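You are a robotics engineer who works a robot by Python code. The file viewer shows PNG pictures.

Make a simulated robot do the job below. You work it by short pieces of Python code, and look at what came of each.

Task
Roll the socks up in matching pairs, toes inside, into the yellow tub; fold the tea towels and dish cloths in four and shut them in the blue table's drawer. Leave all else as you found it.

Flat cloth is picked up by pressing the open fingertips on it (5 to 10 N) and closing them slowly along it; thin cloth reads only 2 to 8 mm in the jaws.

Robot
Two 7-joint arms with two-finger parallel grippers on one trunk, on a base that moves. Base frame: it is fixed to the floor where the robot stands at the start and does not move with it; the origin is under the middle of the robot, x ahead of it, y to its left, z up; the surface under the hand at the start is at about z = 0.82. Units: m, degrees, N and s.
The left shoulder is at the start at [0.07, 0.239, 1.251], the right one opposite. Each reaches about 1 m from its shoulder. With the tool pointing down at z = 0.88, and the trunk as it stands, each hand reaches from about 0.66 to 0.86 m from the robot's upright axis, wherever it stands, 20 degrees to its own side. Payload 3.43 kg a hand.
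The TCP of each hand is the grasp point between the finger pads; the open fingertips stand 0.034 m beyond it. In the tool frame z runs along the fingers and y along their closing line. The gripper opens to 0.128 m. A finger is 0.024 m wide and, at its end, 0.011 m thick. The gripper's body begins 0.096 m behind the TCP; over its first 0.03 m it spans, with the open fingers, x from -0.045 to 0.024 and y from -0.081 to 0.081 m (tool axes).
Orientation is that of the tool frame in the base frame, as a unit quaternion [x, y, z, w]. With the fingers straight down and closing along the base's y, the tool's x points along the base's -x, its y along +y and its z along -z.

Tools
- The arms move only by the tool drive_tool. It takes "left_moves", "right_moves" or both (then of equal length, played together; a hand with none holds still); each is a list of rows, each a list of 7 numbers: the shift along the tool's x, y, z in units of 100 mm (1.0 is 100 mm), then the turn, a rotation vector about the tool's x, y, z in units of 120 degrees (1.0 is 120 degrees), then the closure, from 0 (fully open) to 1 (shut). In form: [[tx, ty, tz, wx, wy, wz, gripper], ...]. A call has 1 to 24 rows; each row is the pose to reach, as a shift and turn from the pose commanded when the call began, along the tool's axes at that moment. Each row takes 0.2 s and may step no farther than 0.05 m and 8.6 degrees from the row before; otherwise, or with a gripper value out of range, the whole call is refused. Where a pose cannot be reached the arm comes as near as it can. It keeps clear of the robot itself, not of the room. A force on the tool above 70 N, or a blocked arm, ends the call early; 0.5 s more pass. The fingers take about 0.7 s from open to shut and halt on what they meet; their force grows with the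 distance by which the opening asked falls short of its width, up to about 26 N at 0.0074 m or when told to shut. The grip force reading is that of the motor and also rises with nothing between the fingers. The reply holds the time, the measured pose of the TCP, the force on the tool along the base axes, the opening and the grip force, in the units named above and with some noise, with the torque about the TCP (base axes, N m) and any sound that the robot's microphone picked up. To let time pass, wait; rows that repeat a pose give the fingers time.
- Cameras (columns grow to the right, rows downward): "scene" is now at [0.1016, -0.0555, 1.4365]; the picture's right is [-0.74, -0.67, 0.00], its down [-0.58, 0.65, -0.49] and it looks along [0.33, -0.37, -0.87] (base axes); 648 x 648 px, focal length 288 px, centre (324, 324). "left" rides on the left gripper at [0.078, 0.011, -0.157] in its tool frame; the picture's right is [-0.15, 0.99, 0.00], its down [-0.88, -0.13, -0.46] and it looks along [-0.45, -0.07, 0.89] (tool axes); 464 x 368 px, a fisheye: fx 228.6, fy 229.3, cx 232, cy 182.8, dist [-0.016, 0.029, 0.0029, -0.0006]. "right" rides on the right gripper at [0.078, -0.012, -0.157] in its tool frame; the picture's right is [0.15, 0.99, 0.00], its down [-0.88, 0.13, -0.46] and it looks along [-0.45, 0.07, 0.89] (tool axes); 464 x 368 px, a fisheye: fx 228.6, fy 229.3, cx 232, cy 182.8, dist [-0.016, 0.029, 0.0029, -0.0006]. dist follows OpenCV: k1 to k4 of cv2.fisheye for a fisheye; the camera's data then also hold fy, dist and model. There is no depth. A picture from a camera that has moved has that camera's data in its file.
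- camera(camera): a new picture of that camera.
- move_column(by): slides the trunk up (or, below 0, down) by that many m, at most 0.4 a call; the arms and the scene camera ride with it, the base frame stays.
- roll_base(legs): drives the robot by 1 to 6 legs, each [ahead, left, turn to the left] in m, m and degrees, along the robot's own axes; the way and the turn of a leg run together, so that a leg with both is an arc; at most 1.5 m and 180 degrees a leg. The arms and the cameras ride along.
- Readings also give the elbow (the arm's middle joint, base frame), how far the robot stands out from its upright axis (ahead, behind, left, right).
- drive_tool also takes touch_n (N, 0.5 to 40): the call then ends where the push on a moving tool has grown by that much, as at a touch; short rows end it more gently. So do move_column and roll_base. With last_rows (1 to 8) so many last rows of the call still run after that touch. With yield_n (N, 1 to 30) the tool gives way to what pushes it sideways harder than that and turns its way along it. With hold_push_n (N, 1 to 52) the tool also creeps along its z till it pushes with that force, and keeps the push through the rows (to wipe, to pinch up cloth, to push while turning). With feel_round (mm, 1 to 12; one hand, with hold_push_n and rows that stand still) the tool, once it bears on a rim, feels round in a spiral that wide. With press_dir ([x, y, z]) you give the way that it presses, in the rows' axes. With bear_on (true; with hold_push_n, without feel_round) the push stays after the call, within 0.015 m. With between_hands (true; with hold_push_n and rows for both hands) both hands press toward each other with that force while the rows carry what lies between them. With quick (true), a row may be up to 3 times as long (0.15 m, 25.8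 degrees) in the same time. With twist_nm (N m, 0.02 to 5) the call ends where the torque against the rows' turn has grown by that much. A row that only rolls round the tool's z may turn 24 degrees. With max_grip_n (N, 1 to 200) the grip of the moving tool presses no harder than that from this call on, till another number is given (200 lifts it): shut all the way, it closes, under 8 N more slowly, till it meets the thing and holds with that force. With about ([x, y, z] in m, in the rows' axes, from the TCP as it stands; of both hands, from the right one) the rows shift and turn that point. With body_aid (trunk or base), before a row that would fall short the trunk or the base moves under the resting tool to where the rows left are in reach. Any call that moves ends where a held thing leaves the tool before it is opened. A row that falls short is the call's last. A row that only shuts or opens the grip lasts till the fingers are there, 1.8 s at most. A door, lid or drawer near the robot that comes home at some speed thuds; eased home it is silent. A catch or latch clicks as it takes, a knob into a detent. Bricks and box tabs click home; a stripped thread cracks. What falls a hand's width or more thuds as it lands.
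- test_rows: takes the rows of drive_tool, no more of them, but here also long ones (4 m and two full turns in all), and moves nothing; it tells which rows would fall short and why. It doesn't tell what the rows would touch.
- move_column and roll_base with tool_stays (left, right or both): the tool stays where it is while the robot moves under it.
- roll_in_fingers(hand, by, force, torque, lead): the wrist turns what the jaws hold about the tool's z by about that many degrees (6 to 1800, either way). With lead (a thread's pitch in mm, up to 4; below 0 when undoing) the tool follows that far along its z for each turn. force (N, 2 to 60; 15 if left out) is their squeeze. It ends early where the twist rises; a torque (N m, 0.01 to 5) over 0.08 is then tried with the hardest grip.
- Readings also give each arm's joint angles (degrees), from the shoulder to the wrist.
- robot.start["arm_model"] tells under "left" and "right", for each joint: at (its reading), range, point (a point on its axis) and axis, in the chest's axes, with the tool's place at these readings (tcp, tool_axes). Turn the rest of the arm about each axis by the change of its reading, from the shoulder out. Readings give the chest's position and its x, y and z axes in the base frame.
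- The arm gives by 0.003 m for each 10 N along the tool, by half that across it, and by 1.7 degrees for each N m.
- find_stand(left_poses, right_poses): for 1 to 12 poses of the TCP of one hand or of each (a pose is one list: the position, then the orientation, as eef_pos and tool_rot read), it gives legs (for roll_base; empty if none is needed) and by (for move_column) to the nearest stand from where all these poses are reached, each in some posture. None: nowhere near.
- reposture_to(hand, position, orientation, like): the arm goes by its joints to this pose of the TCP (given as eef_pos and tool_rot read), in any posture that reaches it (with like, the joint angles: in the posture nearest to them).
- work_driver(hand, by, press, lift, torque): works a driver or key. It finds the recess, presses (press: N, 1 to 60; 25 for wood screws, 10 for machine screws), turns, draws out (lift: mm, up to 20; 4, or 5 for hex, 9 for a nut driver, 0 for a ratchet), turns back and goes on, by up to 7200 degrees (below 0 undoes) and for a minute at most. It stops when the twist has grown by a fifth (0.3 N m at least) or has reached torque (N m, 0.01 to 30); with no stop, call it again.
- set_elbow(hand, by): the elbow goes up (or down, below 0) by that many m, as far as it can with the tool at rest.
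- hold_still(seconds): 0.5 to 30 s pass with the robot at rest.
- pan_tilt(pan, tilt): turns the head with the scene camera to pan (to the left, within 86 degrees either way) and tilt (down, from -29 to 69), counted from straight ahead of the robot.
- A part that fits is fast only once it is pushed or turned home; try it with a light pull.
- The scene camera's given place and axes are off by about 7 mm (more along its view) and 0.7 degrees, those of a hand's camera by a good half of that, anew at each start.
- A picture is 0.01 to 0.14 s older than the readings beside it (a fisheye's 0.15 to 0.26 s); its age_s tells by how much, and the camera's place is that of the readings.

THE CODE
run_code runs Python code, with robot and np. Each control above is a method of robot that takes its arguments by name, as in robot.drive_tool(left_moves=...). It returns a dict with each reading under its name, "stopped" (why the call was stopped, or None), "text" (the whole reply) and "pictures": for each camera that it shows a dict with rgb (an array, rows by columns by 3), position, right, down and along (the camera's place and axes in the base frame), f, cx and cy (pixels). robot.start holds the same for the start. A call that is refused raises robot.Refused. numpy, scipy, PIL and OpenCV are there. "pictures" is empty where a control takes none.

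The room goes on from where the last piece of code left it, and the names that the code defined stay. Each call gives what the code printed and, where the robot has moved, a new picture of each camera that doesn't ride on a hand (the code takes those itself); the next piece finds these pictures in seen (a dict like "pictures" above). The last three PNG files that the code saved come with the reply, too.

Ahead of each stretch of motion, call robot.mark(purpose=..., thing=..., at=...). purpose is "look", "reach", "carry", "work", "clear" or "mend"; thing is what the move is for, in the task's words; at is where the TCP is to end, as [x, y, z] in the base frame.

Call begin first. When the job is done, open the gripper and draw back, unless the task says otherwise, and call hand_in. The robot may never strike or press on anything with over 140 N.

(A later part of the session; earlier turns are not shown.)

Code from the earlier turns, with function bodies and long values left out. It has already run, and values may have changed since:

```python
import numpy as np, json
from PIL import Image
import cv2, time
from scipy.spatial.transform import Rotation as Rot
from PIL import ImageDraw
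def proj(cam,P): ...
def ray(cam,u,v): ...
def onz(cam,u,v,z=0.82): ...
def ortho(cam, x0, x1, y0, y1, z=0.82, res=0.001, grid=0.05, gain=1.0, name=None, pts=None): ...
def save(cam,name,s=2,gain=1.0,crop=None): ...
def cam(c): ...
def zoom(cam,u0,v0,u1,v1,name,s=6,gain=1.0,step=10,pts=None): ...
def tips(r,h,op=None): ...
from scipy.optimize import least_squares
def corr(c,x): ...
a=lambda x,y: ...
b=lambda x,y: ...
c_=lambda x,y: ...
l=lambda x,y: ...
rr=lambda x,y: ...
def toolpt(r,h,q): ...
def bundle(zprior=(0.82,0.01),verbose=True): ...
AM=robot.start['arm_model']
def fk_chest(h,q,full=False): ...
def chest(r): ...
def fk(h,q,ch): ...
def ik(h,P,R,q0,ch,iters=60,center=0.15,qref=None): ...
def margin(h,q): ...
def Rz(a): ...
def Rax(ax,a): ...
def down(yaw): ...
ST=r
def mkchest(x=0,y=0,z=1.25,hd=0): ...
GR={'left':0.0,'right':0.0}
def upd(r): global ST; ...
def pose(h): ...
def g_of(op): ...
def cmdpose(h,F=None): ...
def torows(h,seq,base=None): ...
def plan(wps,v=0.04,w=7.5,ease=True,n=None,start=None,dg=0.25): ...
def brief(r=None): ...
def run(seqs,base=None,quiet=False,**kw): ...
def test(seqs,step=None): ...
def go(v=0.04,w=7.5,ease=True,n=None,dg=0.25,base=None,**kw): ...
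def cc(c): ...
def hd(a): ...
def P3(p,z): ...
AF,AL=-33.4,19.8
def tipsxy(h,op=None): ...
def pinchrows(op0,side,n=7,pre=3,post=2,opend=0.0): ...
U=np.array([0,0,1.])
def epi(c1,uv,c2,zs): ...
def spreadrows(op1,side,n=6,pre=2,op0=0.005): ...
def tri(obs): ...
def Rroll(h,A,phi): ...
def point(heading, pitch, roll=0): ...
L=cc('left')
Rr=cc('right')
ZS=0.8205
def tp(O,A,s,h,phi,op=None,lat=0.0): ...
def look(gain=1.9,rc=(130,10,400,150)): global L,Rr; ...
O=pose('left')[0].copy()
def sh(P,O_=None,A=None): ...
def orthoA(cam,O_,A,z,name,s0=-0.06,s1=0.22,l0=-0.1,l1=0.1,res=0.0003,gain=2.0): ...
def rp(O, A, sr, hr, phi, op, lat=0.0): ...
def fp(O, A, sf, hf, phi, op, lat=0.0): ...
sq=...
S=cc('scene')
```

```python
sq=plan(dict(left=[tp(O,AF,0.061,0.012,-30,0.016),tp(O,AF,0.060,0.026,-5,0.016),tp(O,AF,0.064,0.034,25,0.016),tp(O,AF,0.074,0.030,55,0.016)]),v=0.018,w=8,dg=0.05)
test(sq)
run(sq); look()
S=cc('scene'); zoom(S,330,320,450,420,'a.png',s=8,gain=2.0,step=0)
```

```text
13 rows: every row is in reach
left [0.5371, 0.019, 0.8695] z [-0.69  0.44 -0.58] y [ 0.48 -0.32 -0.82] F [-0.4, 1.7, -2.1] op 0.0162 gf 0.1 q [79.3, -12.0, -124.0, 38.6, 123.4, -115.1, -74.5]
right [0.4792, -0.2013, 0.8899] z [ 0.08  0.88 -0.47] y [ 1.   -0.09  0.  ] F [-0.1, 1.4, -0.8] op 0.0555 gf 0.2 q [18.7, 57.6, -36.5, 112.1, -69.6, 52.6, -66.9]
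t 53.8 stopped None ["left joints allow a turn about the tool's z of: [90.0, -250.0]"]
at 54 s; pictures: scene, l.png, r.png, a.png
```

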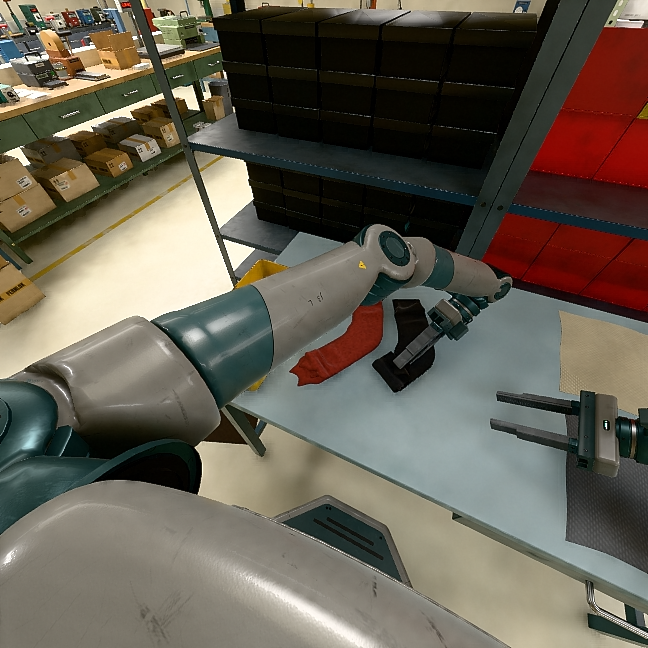

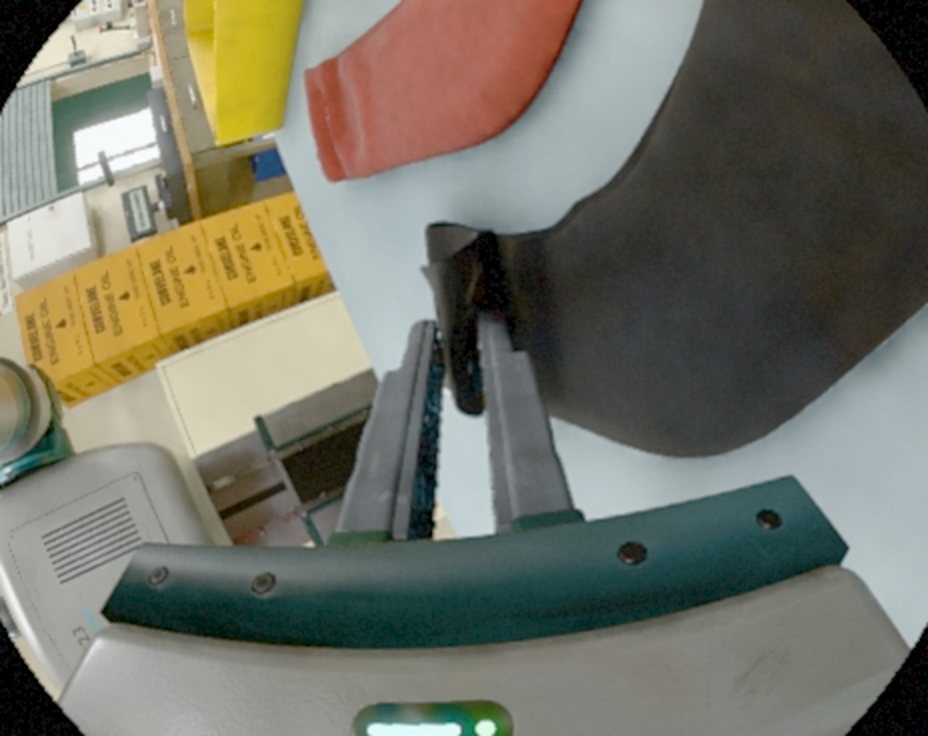

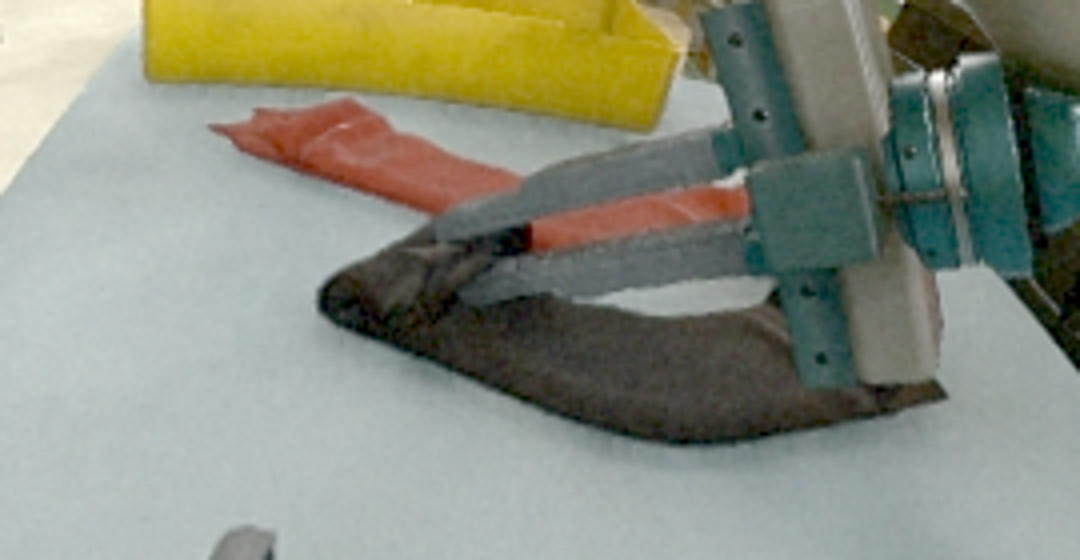

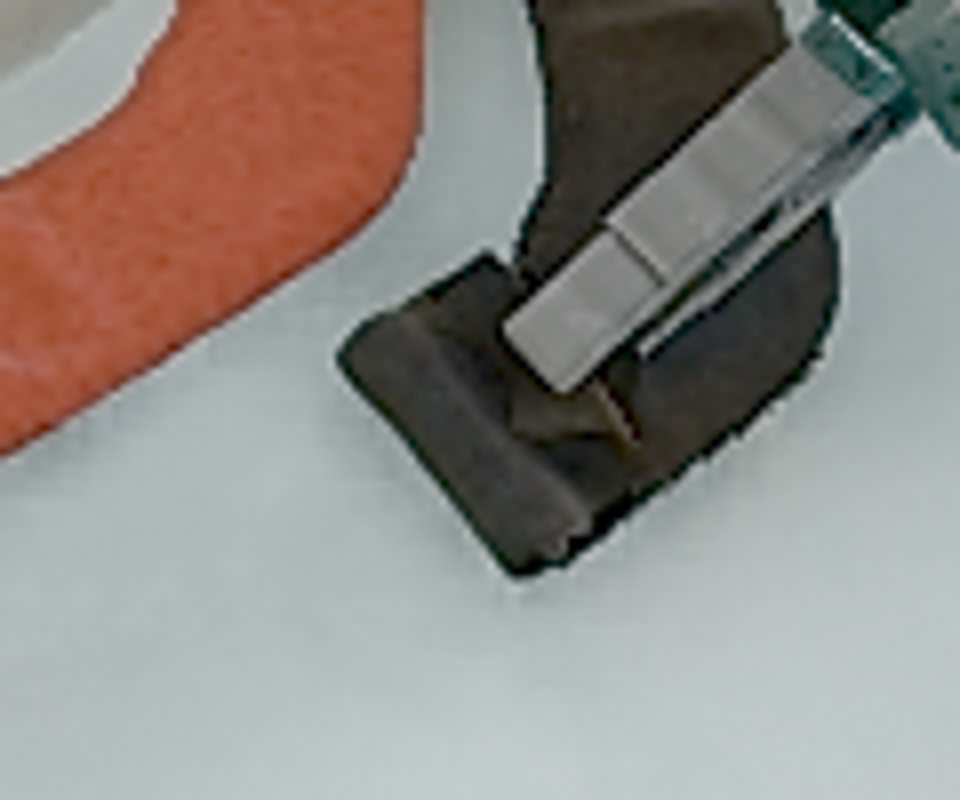

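```python
def straight(h,P,pitch_up,q0,ch):
    def res(x):
        p,R=fk(h,list(x)+[0,0,0],ch)
        return np.r_[p-P,0.3*(R[2,2]-np.sin(np.radians(pitch_up)))]
    lim=np.array(AM[h]['range'],float)[:4]
    s=least_squares(res,np.clip(q0[:4],lim[:,0]+1,lim[:,1]-1),bounds=(lim[:,0],lim[:,1]))
    p,R=fk(h,list(s.x)+[0,0,0],ch); return s.x,np.linalg.norm(s.fun),np.degrees(np.arctan2(R[1,2],R[0,2]))
ch=chest(ST); qr=ST['right_joint angles']
# is the tool on the forearm's axis at joint 6 = 0 ?
for j6 in (-1,0,1):
    P=[fk('right',qr[:4]+[a,j6,0],ch)[0] for a in (-150,-60,30,120)]; print(j6,np.round(np.ptp(P,axis=0),4))
for P in ([0.53,-0.04,1.08],[0.55,-0.06,1.05],[0.56,-0.06,1.12]):
    for pu in (0,10,20):
        q,e,hdg=straight('right',np.array(P),pu,qr,ch)
        _,_,pts,_=fk_chest('right',list(q)+[0,0,0],True)
        rolls=[]
        for rho in np.arange(-336,-250,1.):
            R=fk('right',list(q)+[rho/2,0,rho/2],ch)[1]; rolls.append((abs(R[2,1]),rho))
        print(P,pu,np.round(q,1),round(e,4),'heading',round(hdg,1),'elbow',np.round(ch[0]+ch[1]@pts[3],3),'level jaws at',min(rolls))
    R=down(hdg-180)
    q,ep,er=ik('left',np.array(P)+[0,0,.06],R,ST['left_joint angles'],ch,iters=100); print('  left',np.round(q),round(ep,3))
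```

```text
-1 [0.0046 0.0058 0.0074]
0 [0.     0.0001 0.0001]
1 [0.0045 0.0058 0.0073]
[0.53, -0.04, 1.08] 0 [ 54.2  53.7 -75.3 126. ] 0.0 heading 69.5 elbow [ 0.302 -0.566  1.094] level jaws at (np.float64(0.0057309979995248915), np.float64(-295.0))
[0.53, -0.04, 1.08] 10 [ 32.7  47.3 -55.1 126. ] 0.0 heading 63.6 elbow [ 0.254 -0.536  0.999] level jaws at (np.float64(0.0003523601467160008), np.float64(-306.0))
[0.53, -0.04, 1.08] 20 [ 15.3  35.2 -39.5 126. ] 0.0 heading 53.8 elbow [ 0.191 -0.469  0.908] level jaws at (np.float64(0.006962085657831779), np.float64(-321.0))
  left [109.  12. -95.  99. 108. -86. -40.] 0.0
[0.55, -0.06, 1.05] 0 [ 46.3  53.6 -69.4 123.1] 0.0 heading 64.8 elbow [ 0.28  -0.566  1.066] level jaws at (np.float64(0.0055033745549132405), np.float64(-299.0))
[0.55, -0.06, 1.05] 10 [ 25.3  45.4 -49.  123.1] 0.0 heading 57.8 elbow [ 0.226 -0.527  0.972] level jaws at (np.float64(0.0015805235778929396), np.float64(-311.0))
[0.55, -0.06, 1.05] 20 [  8.8  30.3 -33.4 123.1] 0.0 heading 45.7 elbow [ 0.156 -0.44   0.88 ] level jaws at (np.float64(0.0027126270566417802), np.float64(-328.0))
  left [106.   9. -96.  94. 105. -86. -50.] 0.0
[0.56, -0.06, 1.12] 0 [ 61.8  55.8 -77.1 124.8] 0.0 heading 67.2 elbow [ 0.31  -0.576  1.131] level jaws at (np.float64(0.0018670564044369906), np.float64(-289.0))
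[0.56, -0.06, 1.12] 10 [ 40.1  50.1 -56.2 124.8] 0.0 heading 62.7 elbow [ 0.275 -0.551  1.036] level jaws at (np.float64(0.0008875928359791986), np.float64(-299.0))
[0.56, -0.06, 1.12] 20 [ 23.4  39.5 -40.4 124.8] 0.0 heading 55.4 elbow [ 0.23  -0.495  0.945] level jaws at (np.float64(0.005220950137181161), np.float64(-312.0))
  left [112.   8. -94.  89. 111. -90. -45.] 0.0
at 54 s; pictures: none, as the robot has not moved
```

```python
PW=np.array([0.53,-0.07,1.07]); qw,e,HW=straight('right',PW,3,qr,ch); print(qw,e,HW)
RLp=down(HW-180)
Lp,Lr=pose('left')
robot.mark(purpose="carry", thing="black socks", at=list(PW+0.095*hd(HW)+0.06*U))
go(left=[(Lp,Lr,0.0)],n=2,quiet=True)
go(left=[tp(O,AF,0.068,0.06,35),tp(O,AF,0.085,0.12,5,lat=0.0)],v=0.03,w=8); look(rc=(130,0,400,150))
S=cc('scene'); zoom(S,330,300,470,420,'a.png',s=7,gain=2.0,step=0)
```

```text
[ 40.72347621  55.16164616 -63.12204977 126.96722529] 1.834429382285793e-08 64.41132767118908
left [0.5218, 0.0279, 0.9745] z [-0.08  0.05 -1.  ] y [ 0.83 -0.55 -0.09] F [0.7, -1.0, -0.9] op 0.0048 gf 25.7 q [106.0, 14.8, -117.0, 106.3, 103.8, -67.3, -39.7]
right [0.4791, -0.2013, 0.8899] z [ 0.08  0.88 -0.47] y [ 1.   -0.09  0.  ] F [-0.4, 1.5, -0.8] op 0.0555 gf 0.0 q [18.7, 57.6, -36.5, 111.9, -69.4, 52.7, -67.1]
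t 57.3 stopped None ["left joints allow a turn about the tool's z of: [130.0, -230.0]"]
at 58 s; pictures: scene, l.png, r.png, a.png
```

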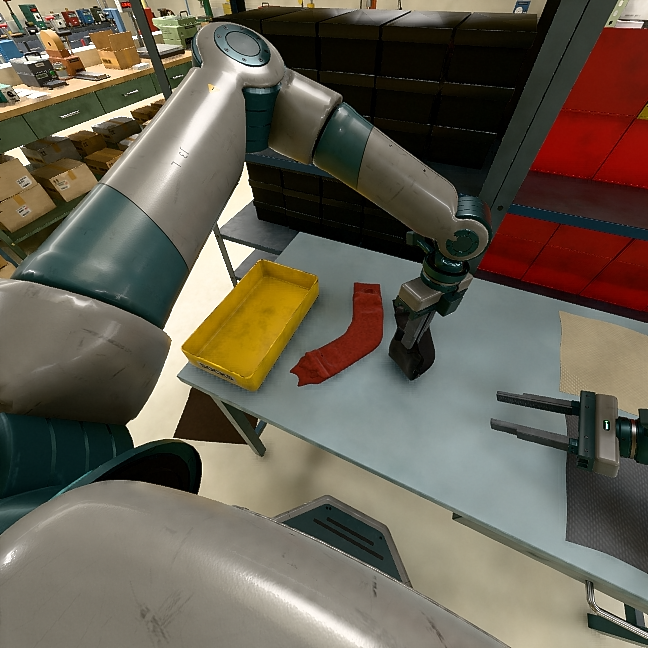

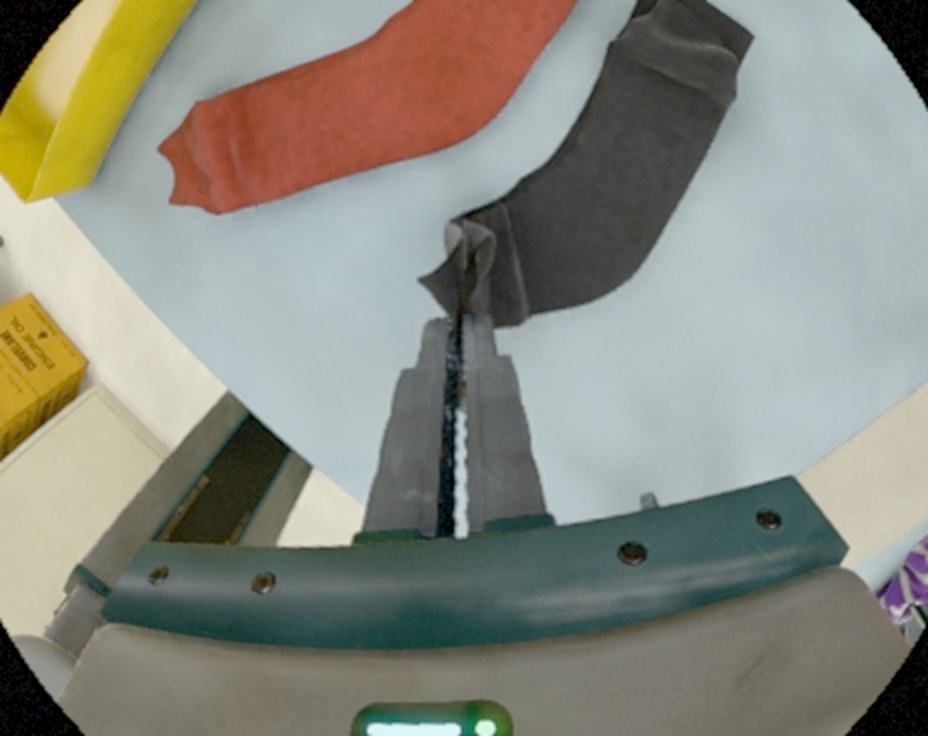

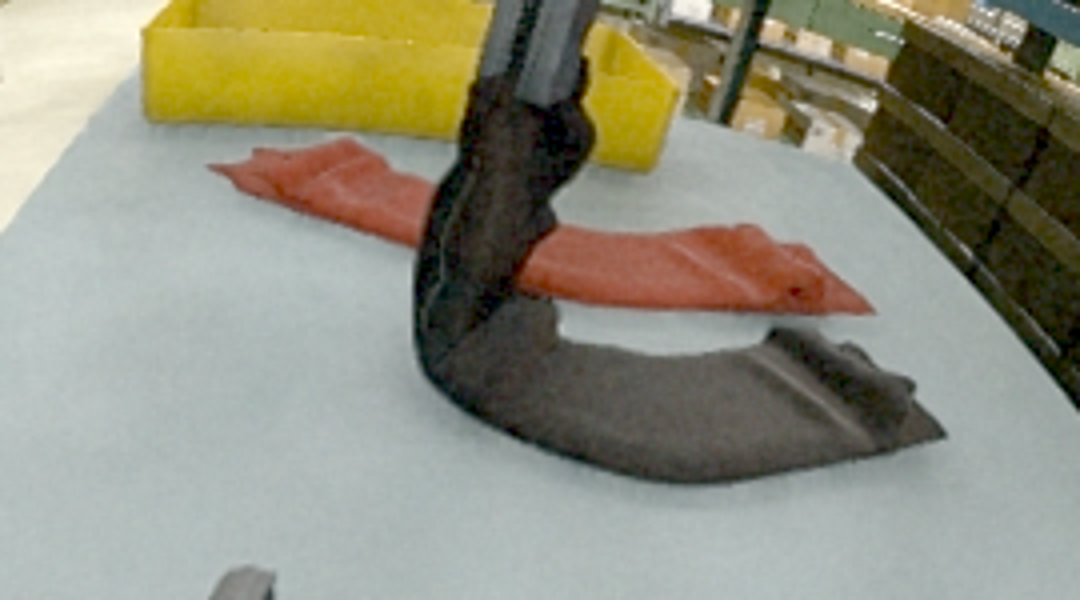

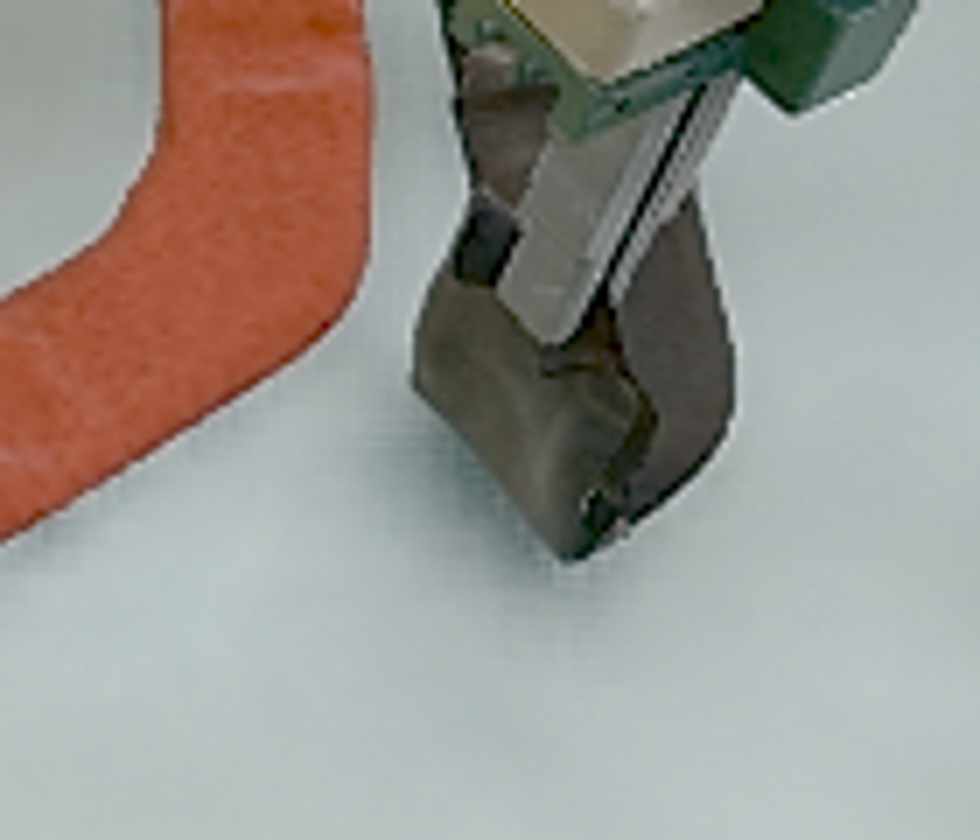

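```python
PLw=PW+0.10*hd(HW)+0.062*U
sq=plan(dict(left=[(PLw,RLp,None)]),v=0.035); test(sq); run(sq)
def rpose(q4,rho,ch=None):
    q=list(q4)+[rho*164/336,0,rho*172/336]; p,R=fk('right',q,ch or chest(ST)); return q,p,R
rs=np.arange(-336,-250,1.); rho0=rs[np.argmin([abs(rpose(qw,a)[2][2,1]) for a in rs])]; print(rho0)
q,p,R=rpose(qw,rho0); print(np.round(q,1),p)
robot.mark(purpose="reach", thing="black socks", at=list(p))
r=upd(robot.reposture_to(hand='right',position=list(p),orientation=list(Rot.from_matrix(R).as_quat()),like=[float(a) for a in q])); brief()
L=cc('left'); save(L,'l.png',gain=1.8); Rr=cc('right'); save(Rr,'r.png',gain=1.8)
```

```text
6 rows: every row is in reach
left [0.5719, 0.0215, 1.1328] z [ 0. -0. -1.] y [ 0.9  -0.43  0.01] F [-0.3, -0.7, -0.2] op 0.0048 gf 25.8 q [117.8, 16.8, -109.7, 98.4, 115.0, -76.0, -41.5]
right [0.4792, -0.2013, 0.8898] z [ 0.08  0.88 -0.47] y [ 1.   -0.09  0.  ] F [-0.3, 2.0, -0.8] op 0.0555 gf 0.1 q [18.7, 57.6, -36.5, 112.0, -69.4, 52.7, -67.1]
t 59.5 stopped None ["left joints allow a turn about the tool's z of: [130.0, -240.0]"]
-300.0
[  40.7   55.2  -63.1  127.  -146.4    0.  -153.6] [ 0.52966901 -0.06930035  1.07028604]
left [0.5719, 0.0214, 1.133] z [ 0. -0. -1.] y [ 0.9  -0.43  0.01] F [0.2, -0.6, 0.2] op 0.0048 gf 26.1 q [117.8, 16.8, -109.7, 98.5, 115.0, -75.9, -41.5]
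right [0.5296, -0.0699, 1.0702] z [0.43 0.9  0.05] y [-0.9   0.43  0.01] F [-1.9, 4.8, -1.6] op 0.0555 gf 0.1 q [40.0, 55.1, -62.3, 127.7, -145.3, 0.7, -154.9]
t 62.7 stopped None []
at 64 s; pictures: scene, l.png, r.png
```

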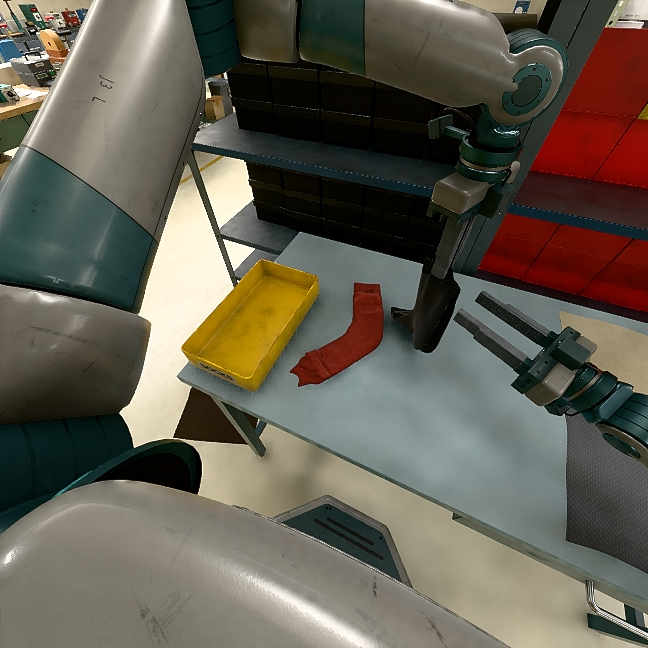

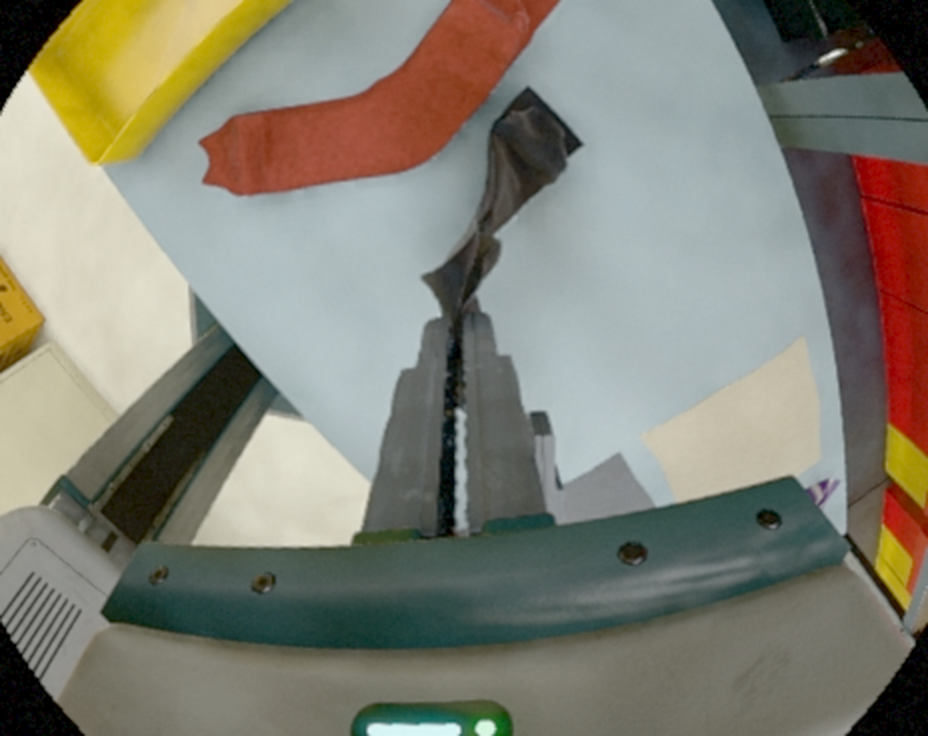

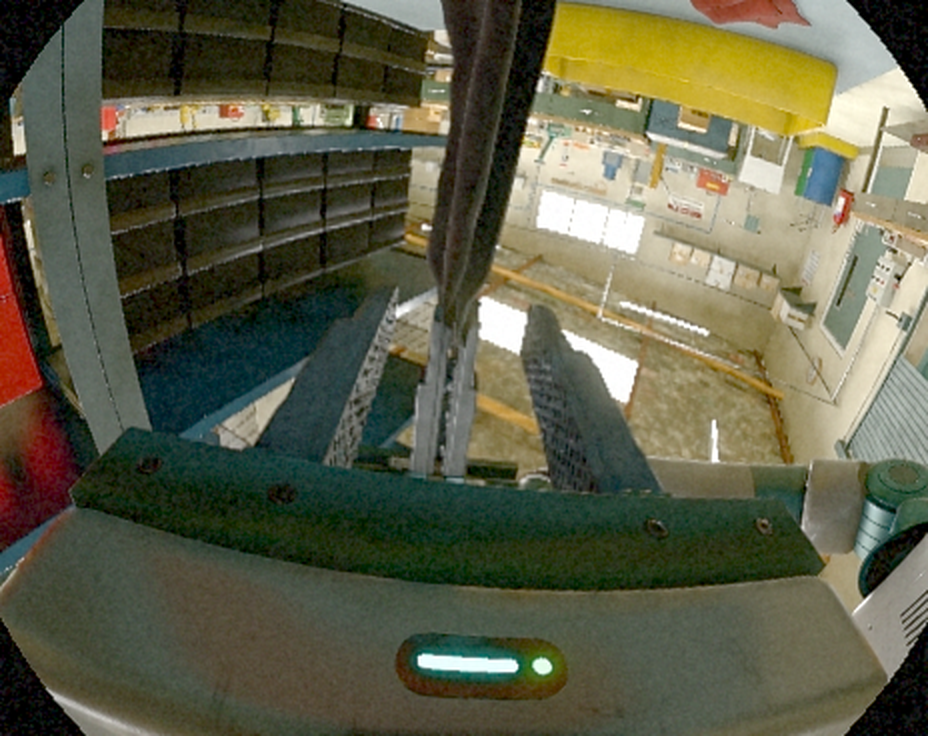

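```python
def planeview(cam,O_,e1,e2,name,a0=-0.12,a1=0.2,b0=-0.28,b1=0.1,res=0.0004,gain=2.0,step=0.02):
    Wd=int((a1-a0)/res); H=int((b1-b0)/res)
    AA,BB=np.meshgrid(a0+(np.arange(Wd)+.5)*res,b1-(np.arange(H)+.5)*res)
    P=np.asarray(O_)+AA[...,None]*e1+BB[...,None]*e2
    uv=proj(cam,P).astype(np.float32)
    im=cv2.remap(np.ascontiguousarray(cam['rgb']),uv[...,0]-0.5,uv[...,1]-0.5,cv2.INTER_CUBIC)
    I=Image.fromarray((255*(im/255.)**(1/gain)).astype(np.uint8)); D=ImageDraw.Draw(I,'RGBA')
    for g in np.arange(np.ceil(a0/step)*step,a1,step):
        c=(g-a0)/res; D.line([(c,0),(c,H)],fill=(255,255,0,60)); D.text((c+2,2),'%.2f'%g,fill=(255,255,0,255))
    for g in np.arange(np.ceil(b0/step)*step,b1,step):
        c=(b1-g)/res; D.line([(0,c),(Wd,c)],fill=(255,255,0,60)); D.text((2,c+2),'%.2f'%g,fill=(255,255,0,255))
    I.save(name)
S=cc('scene'); planeview(S,pose('right')[0],hd(HW),U,'a.png',a0=-0.1,a1=0.26)
zoom(S,370,220,520,380,'b.png',s=6,gain=2.0,step=0)
```

```text
at 66 s; pictures: a.png, b.png
```

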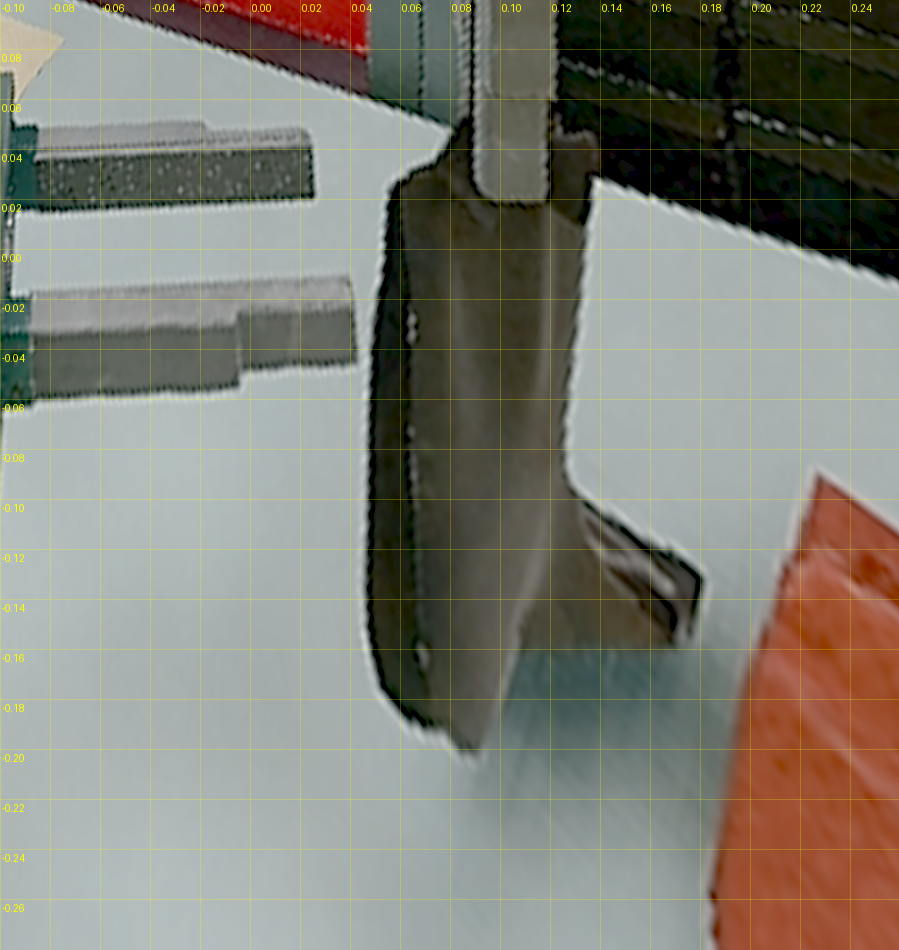

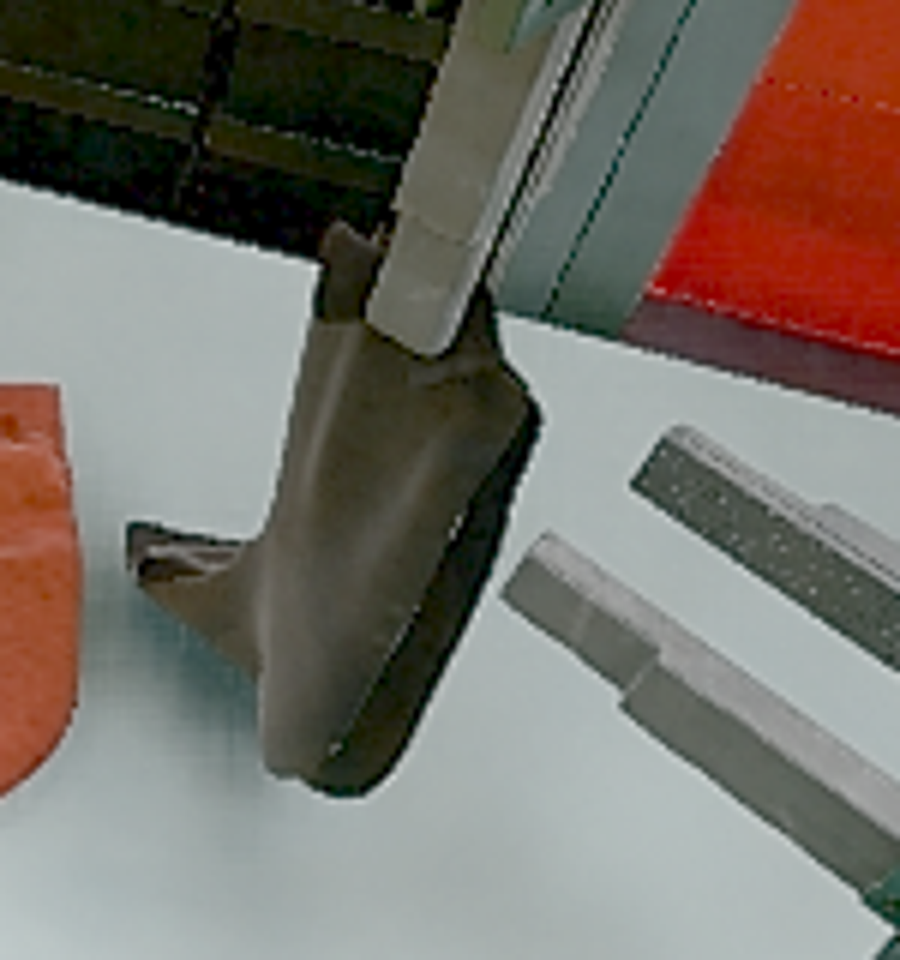

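```python
Lp,_=pose('left'); PLin=Lp-0.072*hd(HW)-0.005*U
sq=plan(dict(left=[(PLin,RLp,None)]),v=0.02); r=test(sq)
if 'fall short' not in r['text']:
    robot.mark(purpose="carry", thing="black socks", at=list(PLin))
    run(sq)
    Rr=cc('right'); save(Rr,'r0.png',gain=1.8)
    robot.mark(purpose="reach", thing="black socks", at=list(pose('right')[0]))
    r=upd(robot.drive_tool(right_moves=[[0,0,0,0,0,0,0.8],[0,0,0,0,0,0,1.0]])); GR['right']=1.; brief()
    S=cc('scene'); planeview(S,pose('right')[0],hd(HW),U,'a.png',a0=-0.14,a1=0.2)
    Rr=cc('right'); save(Rr,'r.png',gain=1.8)
```

```text
5 rows: every row is in reach
left [0.5407, -0.0436, 1.1281] z [ 0. -0. -1.] y [ 0.9  -0.43  0.  ] F [0.7, -0.5, 0.0] op 0.0048 gf 26.2 q [117.9, 9.3, -108.1, 98.1, 116.0, -74.3, -34.7]
right [0.5296, -0.0697, 1.0703] z [0.43 0.9  0.05] y [-0.9   0.43  0.01] F [-1.4, 4.6, -1.6] op 0.0555 gf 0.0 q [40.0, 55.0, -62.3, 127.7, -145.2, 0.8, -154.8]
t 67.9 stopped None ["left joints allow a turn about the tool's z of: [140.0, -240.0]"]
left [0.5411, -0.0439, 1.1281] z [ 0.01 -0.   -1.  ] y [ 0.9  -0.43  0.01] F [2.9, -1.3, -0.6] op 0.0048 gf 26.0 q [117.9, 9.3, -108.1, 98.1, 115.8, -74.2, -34.7]
right [0.5291, -0.0697, 1.0705] z [0.43 0.9  0.05] y [-0.9   0.43  0.  ] F [-4.0, 5.2, -1.5] op 0.0048 gf 25.6 q [40.5, 55.2, -62.7, 127.8, -145.3, 0.8, -154.9]
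t 74.4 stopped None ['left_mean force: [2.75, -1.25, -0.4]', 'right_mean force: [-3.47, 5.2, -1.17]', "right joints allow a turn about the tool's z of: [360.0, -30.0]"]
at 74 s; pictures: scene, r0.png, a.png, r.png
```

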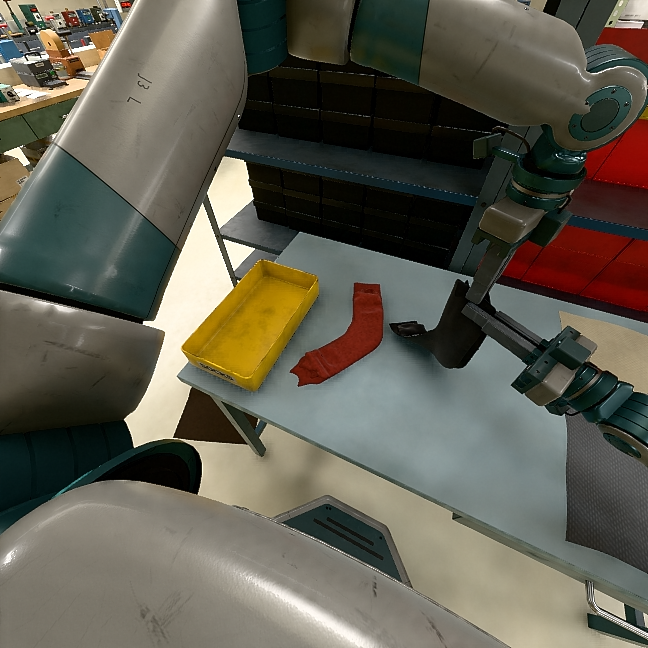

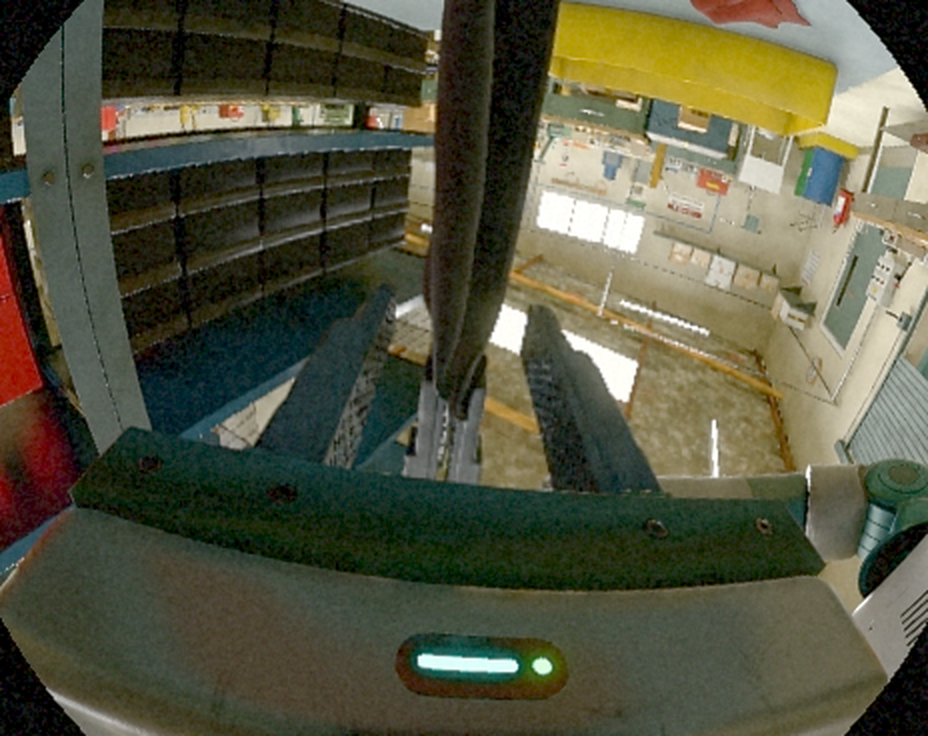

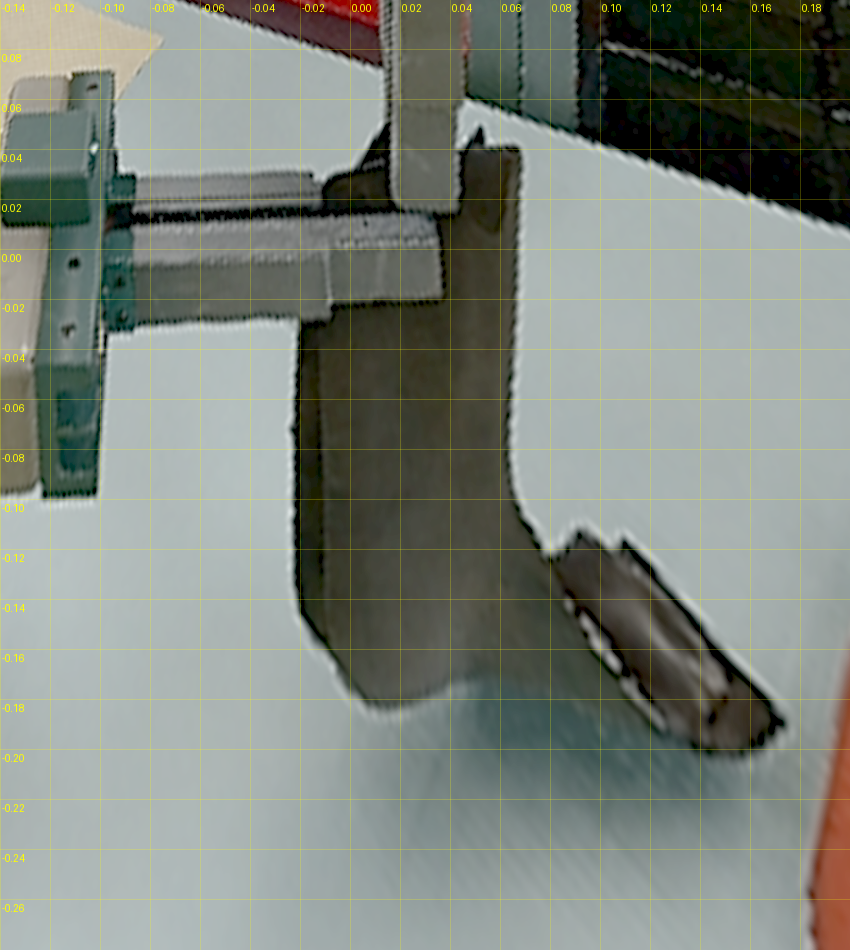

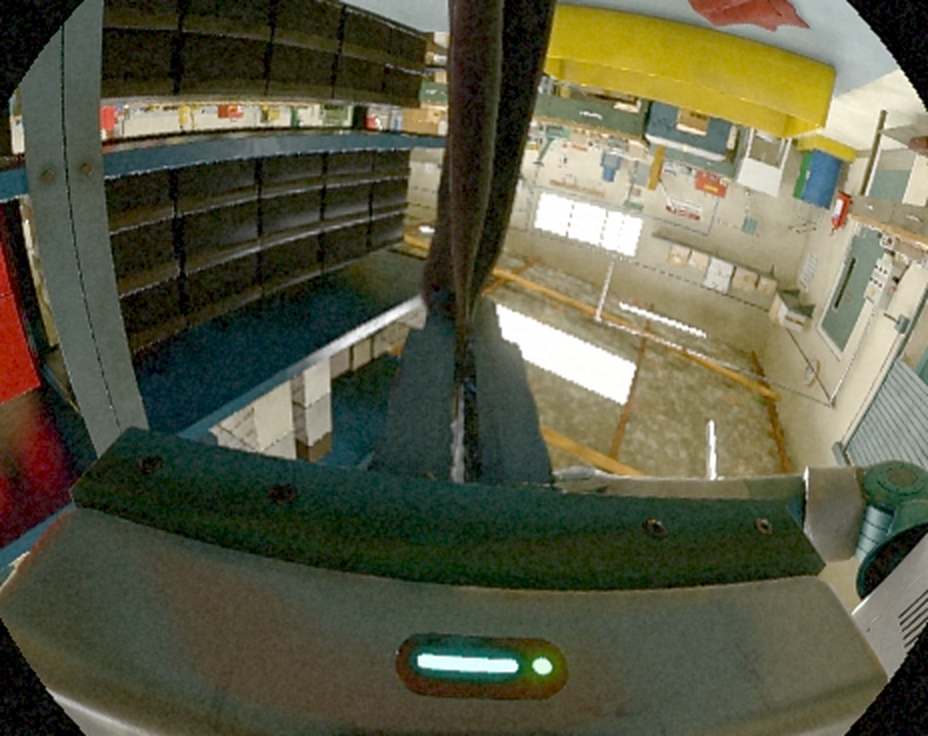

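```python
Lp,_=pose('left')
robot.mark(purpose="clear", thing="black socks", at=list(Lp+0.10*hd(HW)+0.04*U))
go(left=[(Lp,None,0.03),(Lp+0.02*hd(HW)+0.03*U,None,0.05),(Lp+0.10*hd(HW)+0.035*U,None,0.07)],v=0.035)
for tot in (330,480,625):
    r=robot.test_rows(right_moves=[[0,0,0,0,0,tot*i/24/120,1] for i in range(1,25)]); print(tot,r['text'])
```

```text
left [0.5842, 0.0459, 1.1629] z [ 0. -0. -1.] y [ 0.9  -0.43  0.  ] F [0.4, -0.7, 0.3] op 0.0699 gf 0.1 q [119.4, 19.3, -108.5, 96.2, 116.7, -79.8, -45.6]
right [0.5296, -0.07, 1.0704] z [0.43 0.9  0.05] y [-0.9   0.43  0.01] F [-1.8, 5.9, -0.6] op 0.0048 gf 26.1 q [40.4, 55.2, -62.5, 127.9, -145.2, 1.0, -154.8]
t 76.5 stopped None ["left joints allow a turn about the tool's z of: [130.0, -240.0]"]
330 every row is in reach
Traceback (most recent call last):
  File "code34", line 6, in <module>
    r=robot.test_rows(right_moves=[[0,0,0,0,0,tot*i/24/120,1] for i in range(1,25)]); print(tot,r['text'])
Refused: 3.5 is not a number from -3.33333 to 3.33333
at 76 s; pictures: scene
```

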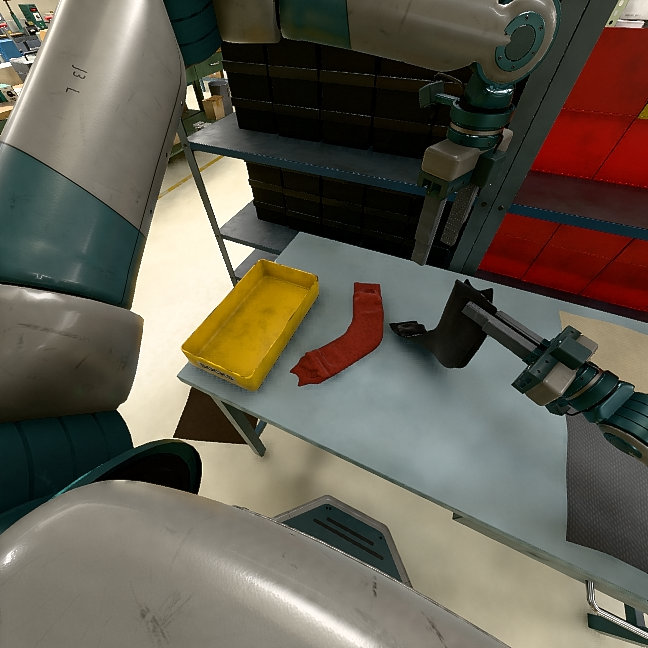

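```python
def wind(h,tot,step=20,g=1.0):
    n=int(np.ceil(abs(tot)/step))+1
    w=np.ones(n); w[0]=w[-1]=0.5; a=np.cumsum(w)/w.sum()*tot
    r=upd(robot.drive_tool(**{h+'_moves':[[0,0,0,0,0,float(x)/120,g] for x in a]})); brief(); return r
def lookw(gain=2.0):
    global S,L,Rr
    S=cc('scene'); planeview(S,pose('right')[0],hd(HW),U,'a.png',a0=-0.14,a1=0.2,b0=-0.2,gain=gain)
    L=cc('left'); save(L,'l.png',gain=gain); Rr=cc('right'); save(Rr,'r.png',gain=gain)
robot.mark(purpose="work", thing="black socks", at=list(pose('right')[0]))
wind('right',310); lookw()
```

```text
left [0.5842, 0.0465, 1.1631] z [ 0. -0. -1.] y [ 0.9  -0.43  0.  ] F [0.3, -0.9, 0.5] op 0.0699 gf 0.1 q [119.3, 19.3, -108.5, 96.2, 116.6, -79.8, -45.6]
right [0.5292, -0.0702, 1.07] z [0.43 0.9  0.05] y [-0.56  0.32 -0.76] F [-2.3, 5.1, -0.2] op 0.0042 gf 26.3 q [20.4, 43.7, -34.1, 127.9, -95.2, 21.1, 99.2]
t 80.5 stopped None ["right joints allow a turn about the tool's z of: [70.0, -340.0]"]
at 82 s; pictures: scene, a.png, l.png, r.png
```

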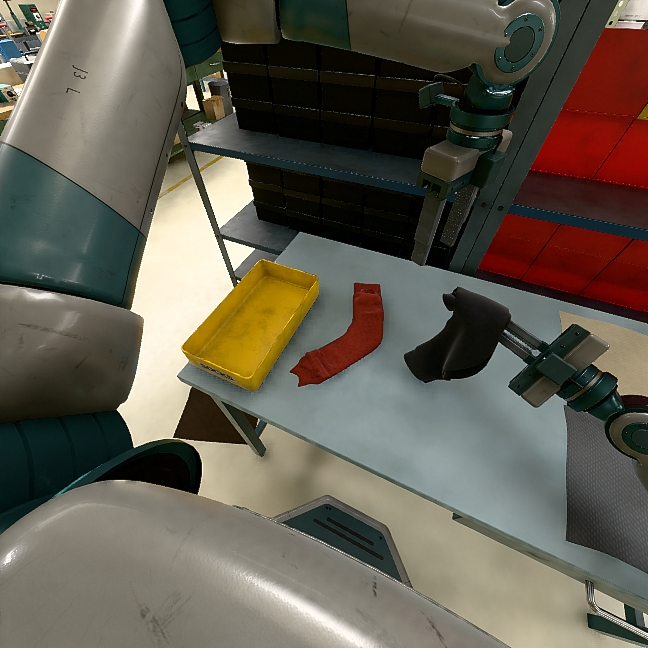

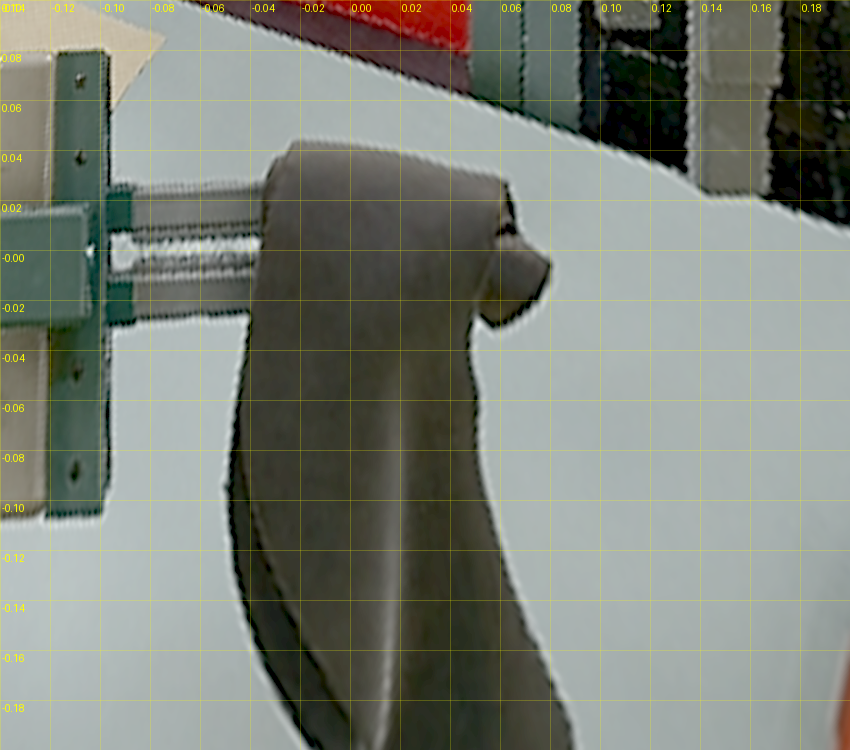

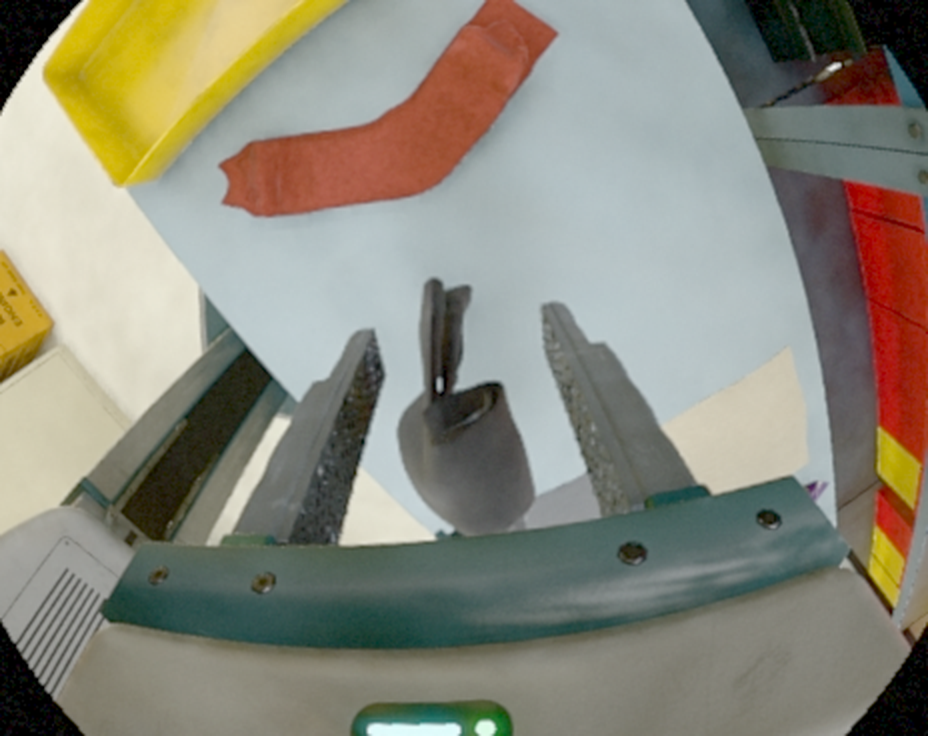

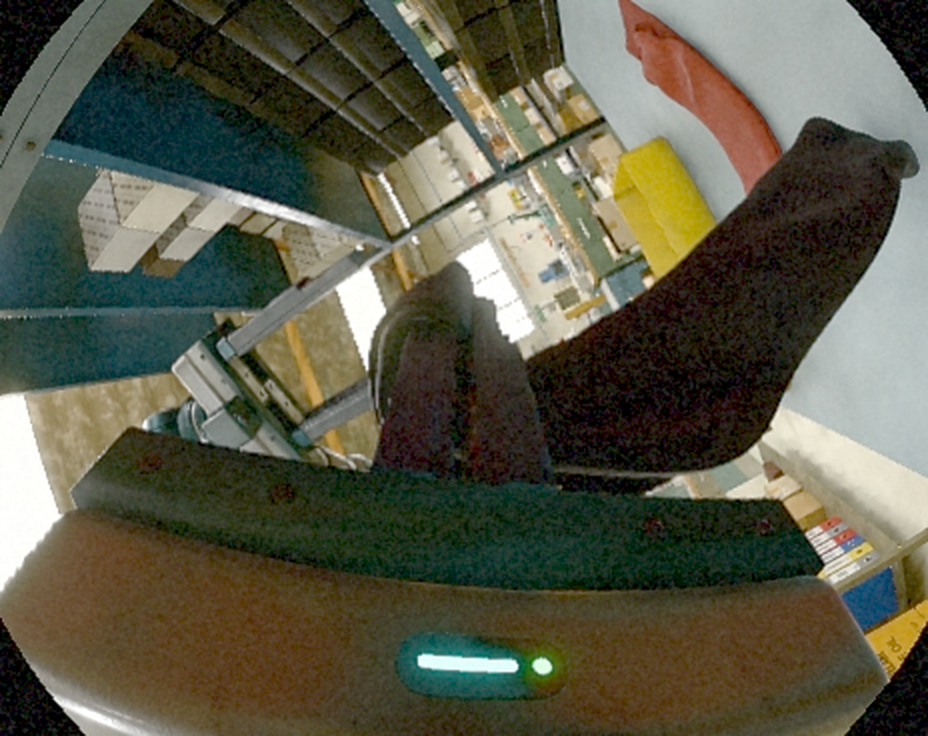

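```python
def repo(h,q):
    p,R=fk(h,q,chest(ST))
    r=upd(robot.reposture_to(hand=h,position=[float(a) for a in p],orientation=[float(a) for a in Rot.from_matrix(R).as_quat()],like=[float(a) for a in q])); brief(); return r
qw2,e,HW2=straight('right',np.array([0.545,-0.078,1.095]),12,qr,chest(ST)); print(qw2,e,HW2)
repo('right',list(qw2)+[-95,0,165])
HW=HW2; lookw()
```

```text
[ 27.05565085  48.76483365 -46.6554034  126.55512601] 8.713393786755667e-10 58.40979782284413
left [0.5843, 0.0464, 1.1631] z [ 0. -0. -1.] y [ 0.9  -0.43  0.  ] F [0.0, -0.7, 0.4] op 0.0699 gf 0.1 q [119.4, 19.3, -108.5, 96.2, 116.7, -79.9, -45.6]
right [0.5452, -0.0781, 1.0949] z [0.51 0.83 0.21] y [-0.85  0.46  0.27] F [-2.8, 5.2, -0.4] op 0.0042 gf 26.4 q [40.1, 54.3, -64.4, 127.4, -84.9, -11.9, 157.6]
t 85.0 stopped None []
at 85 s; pictures: scene, a.png, l.png, r.png
```

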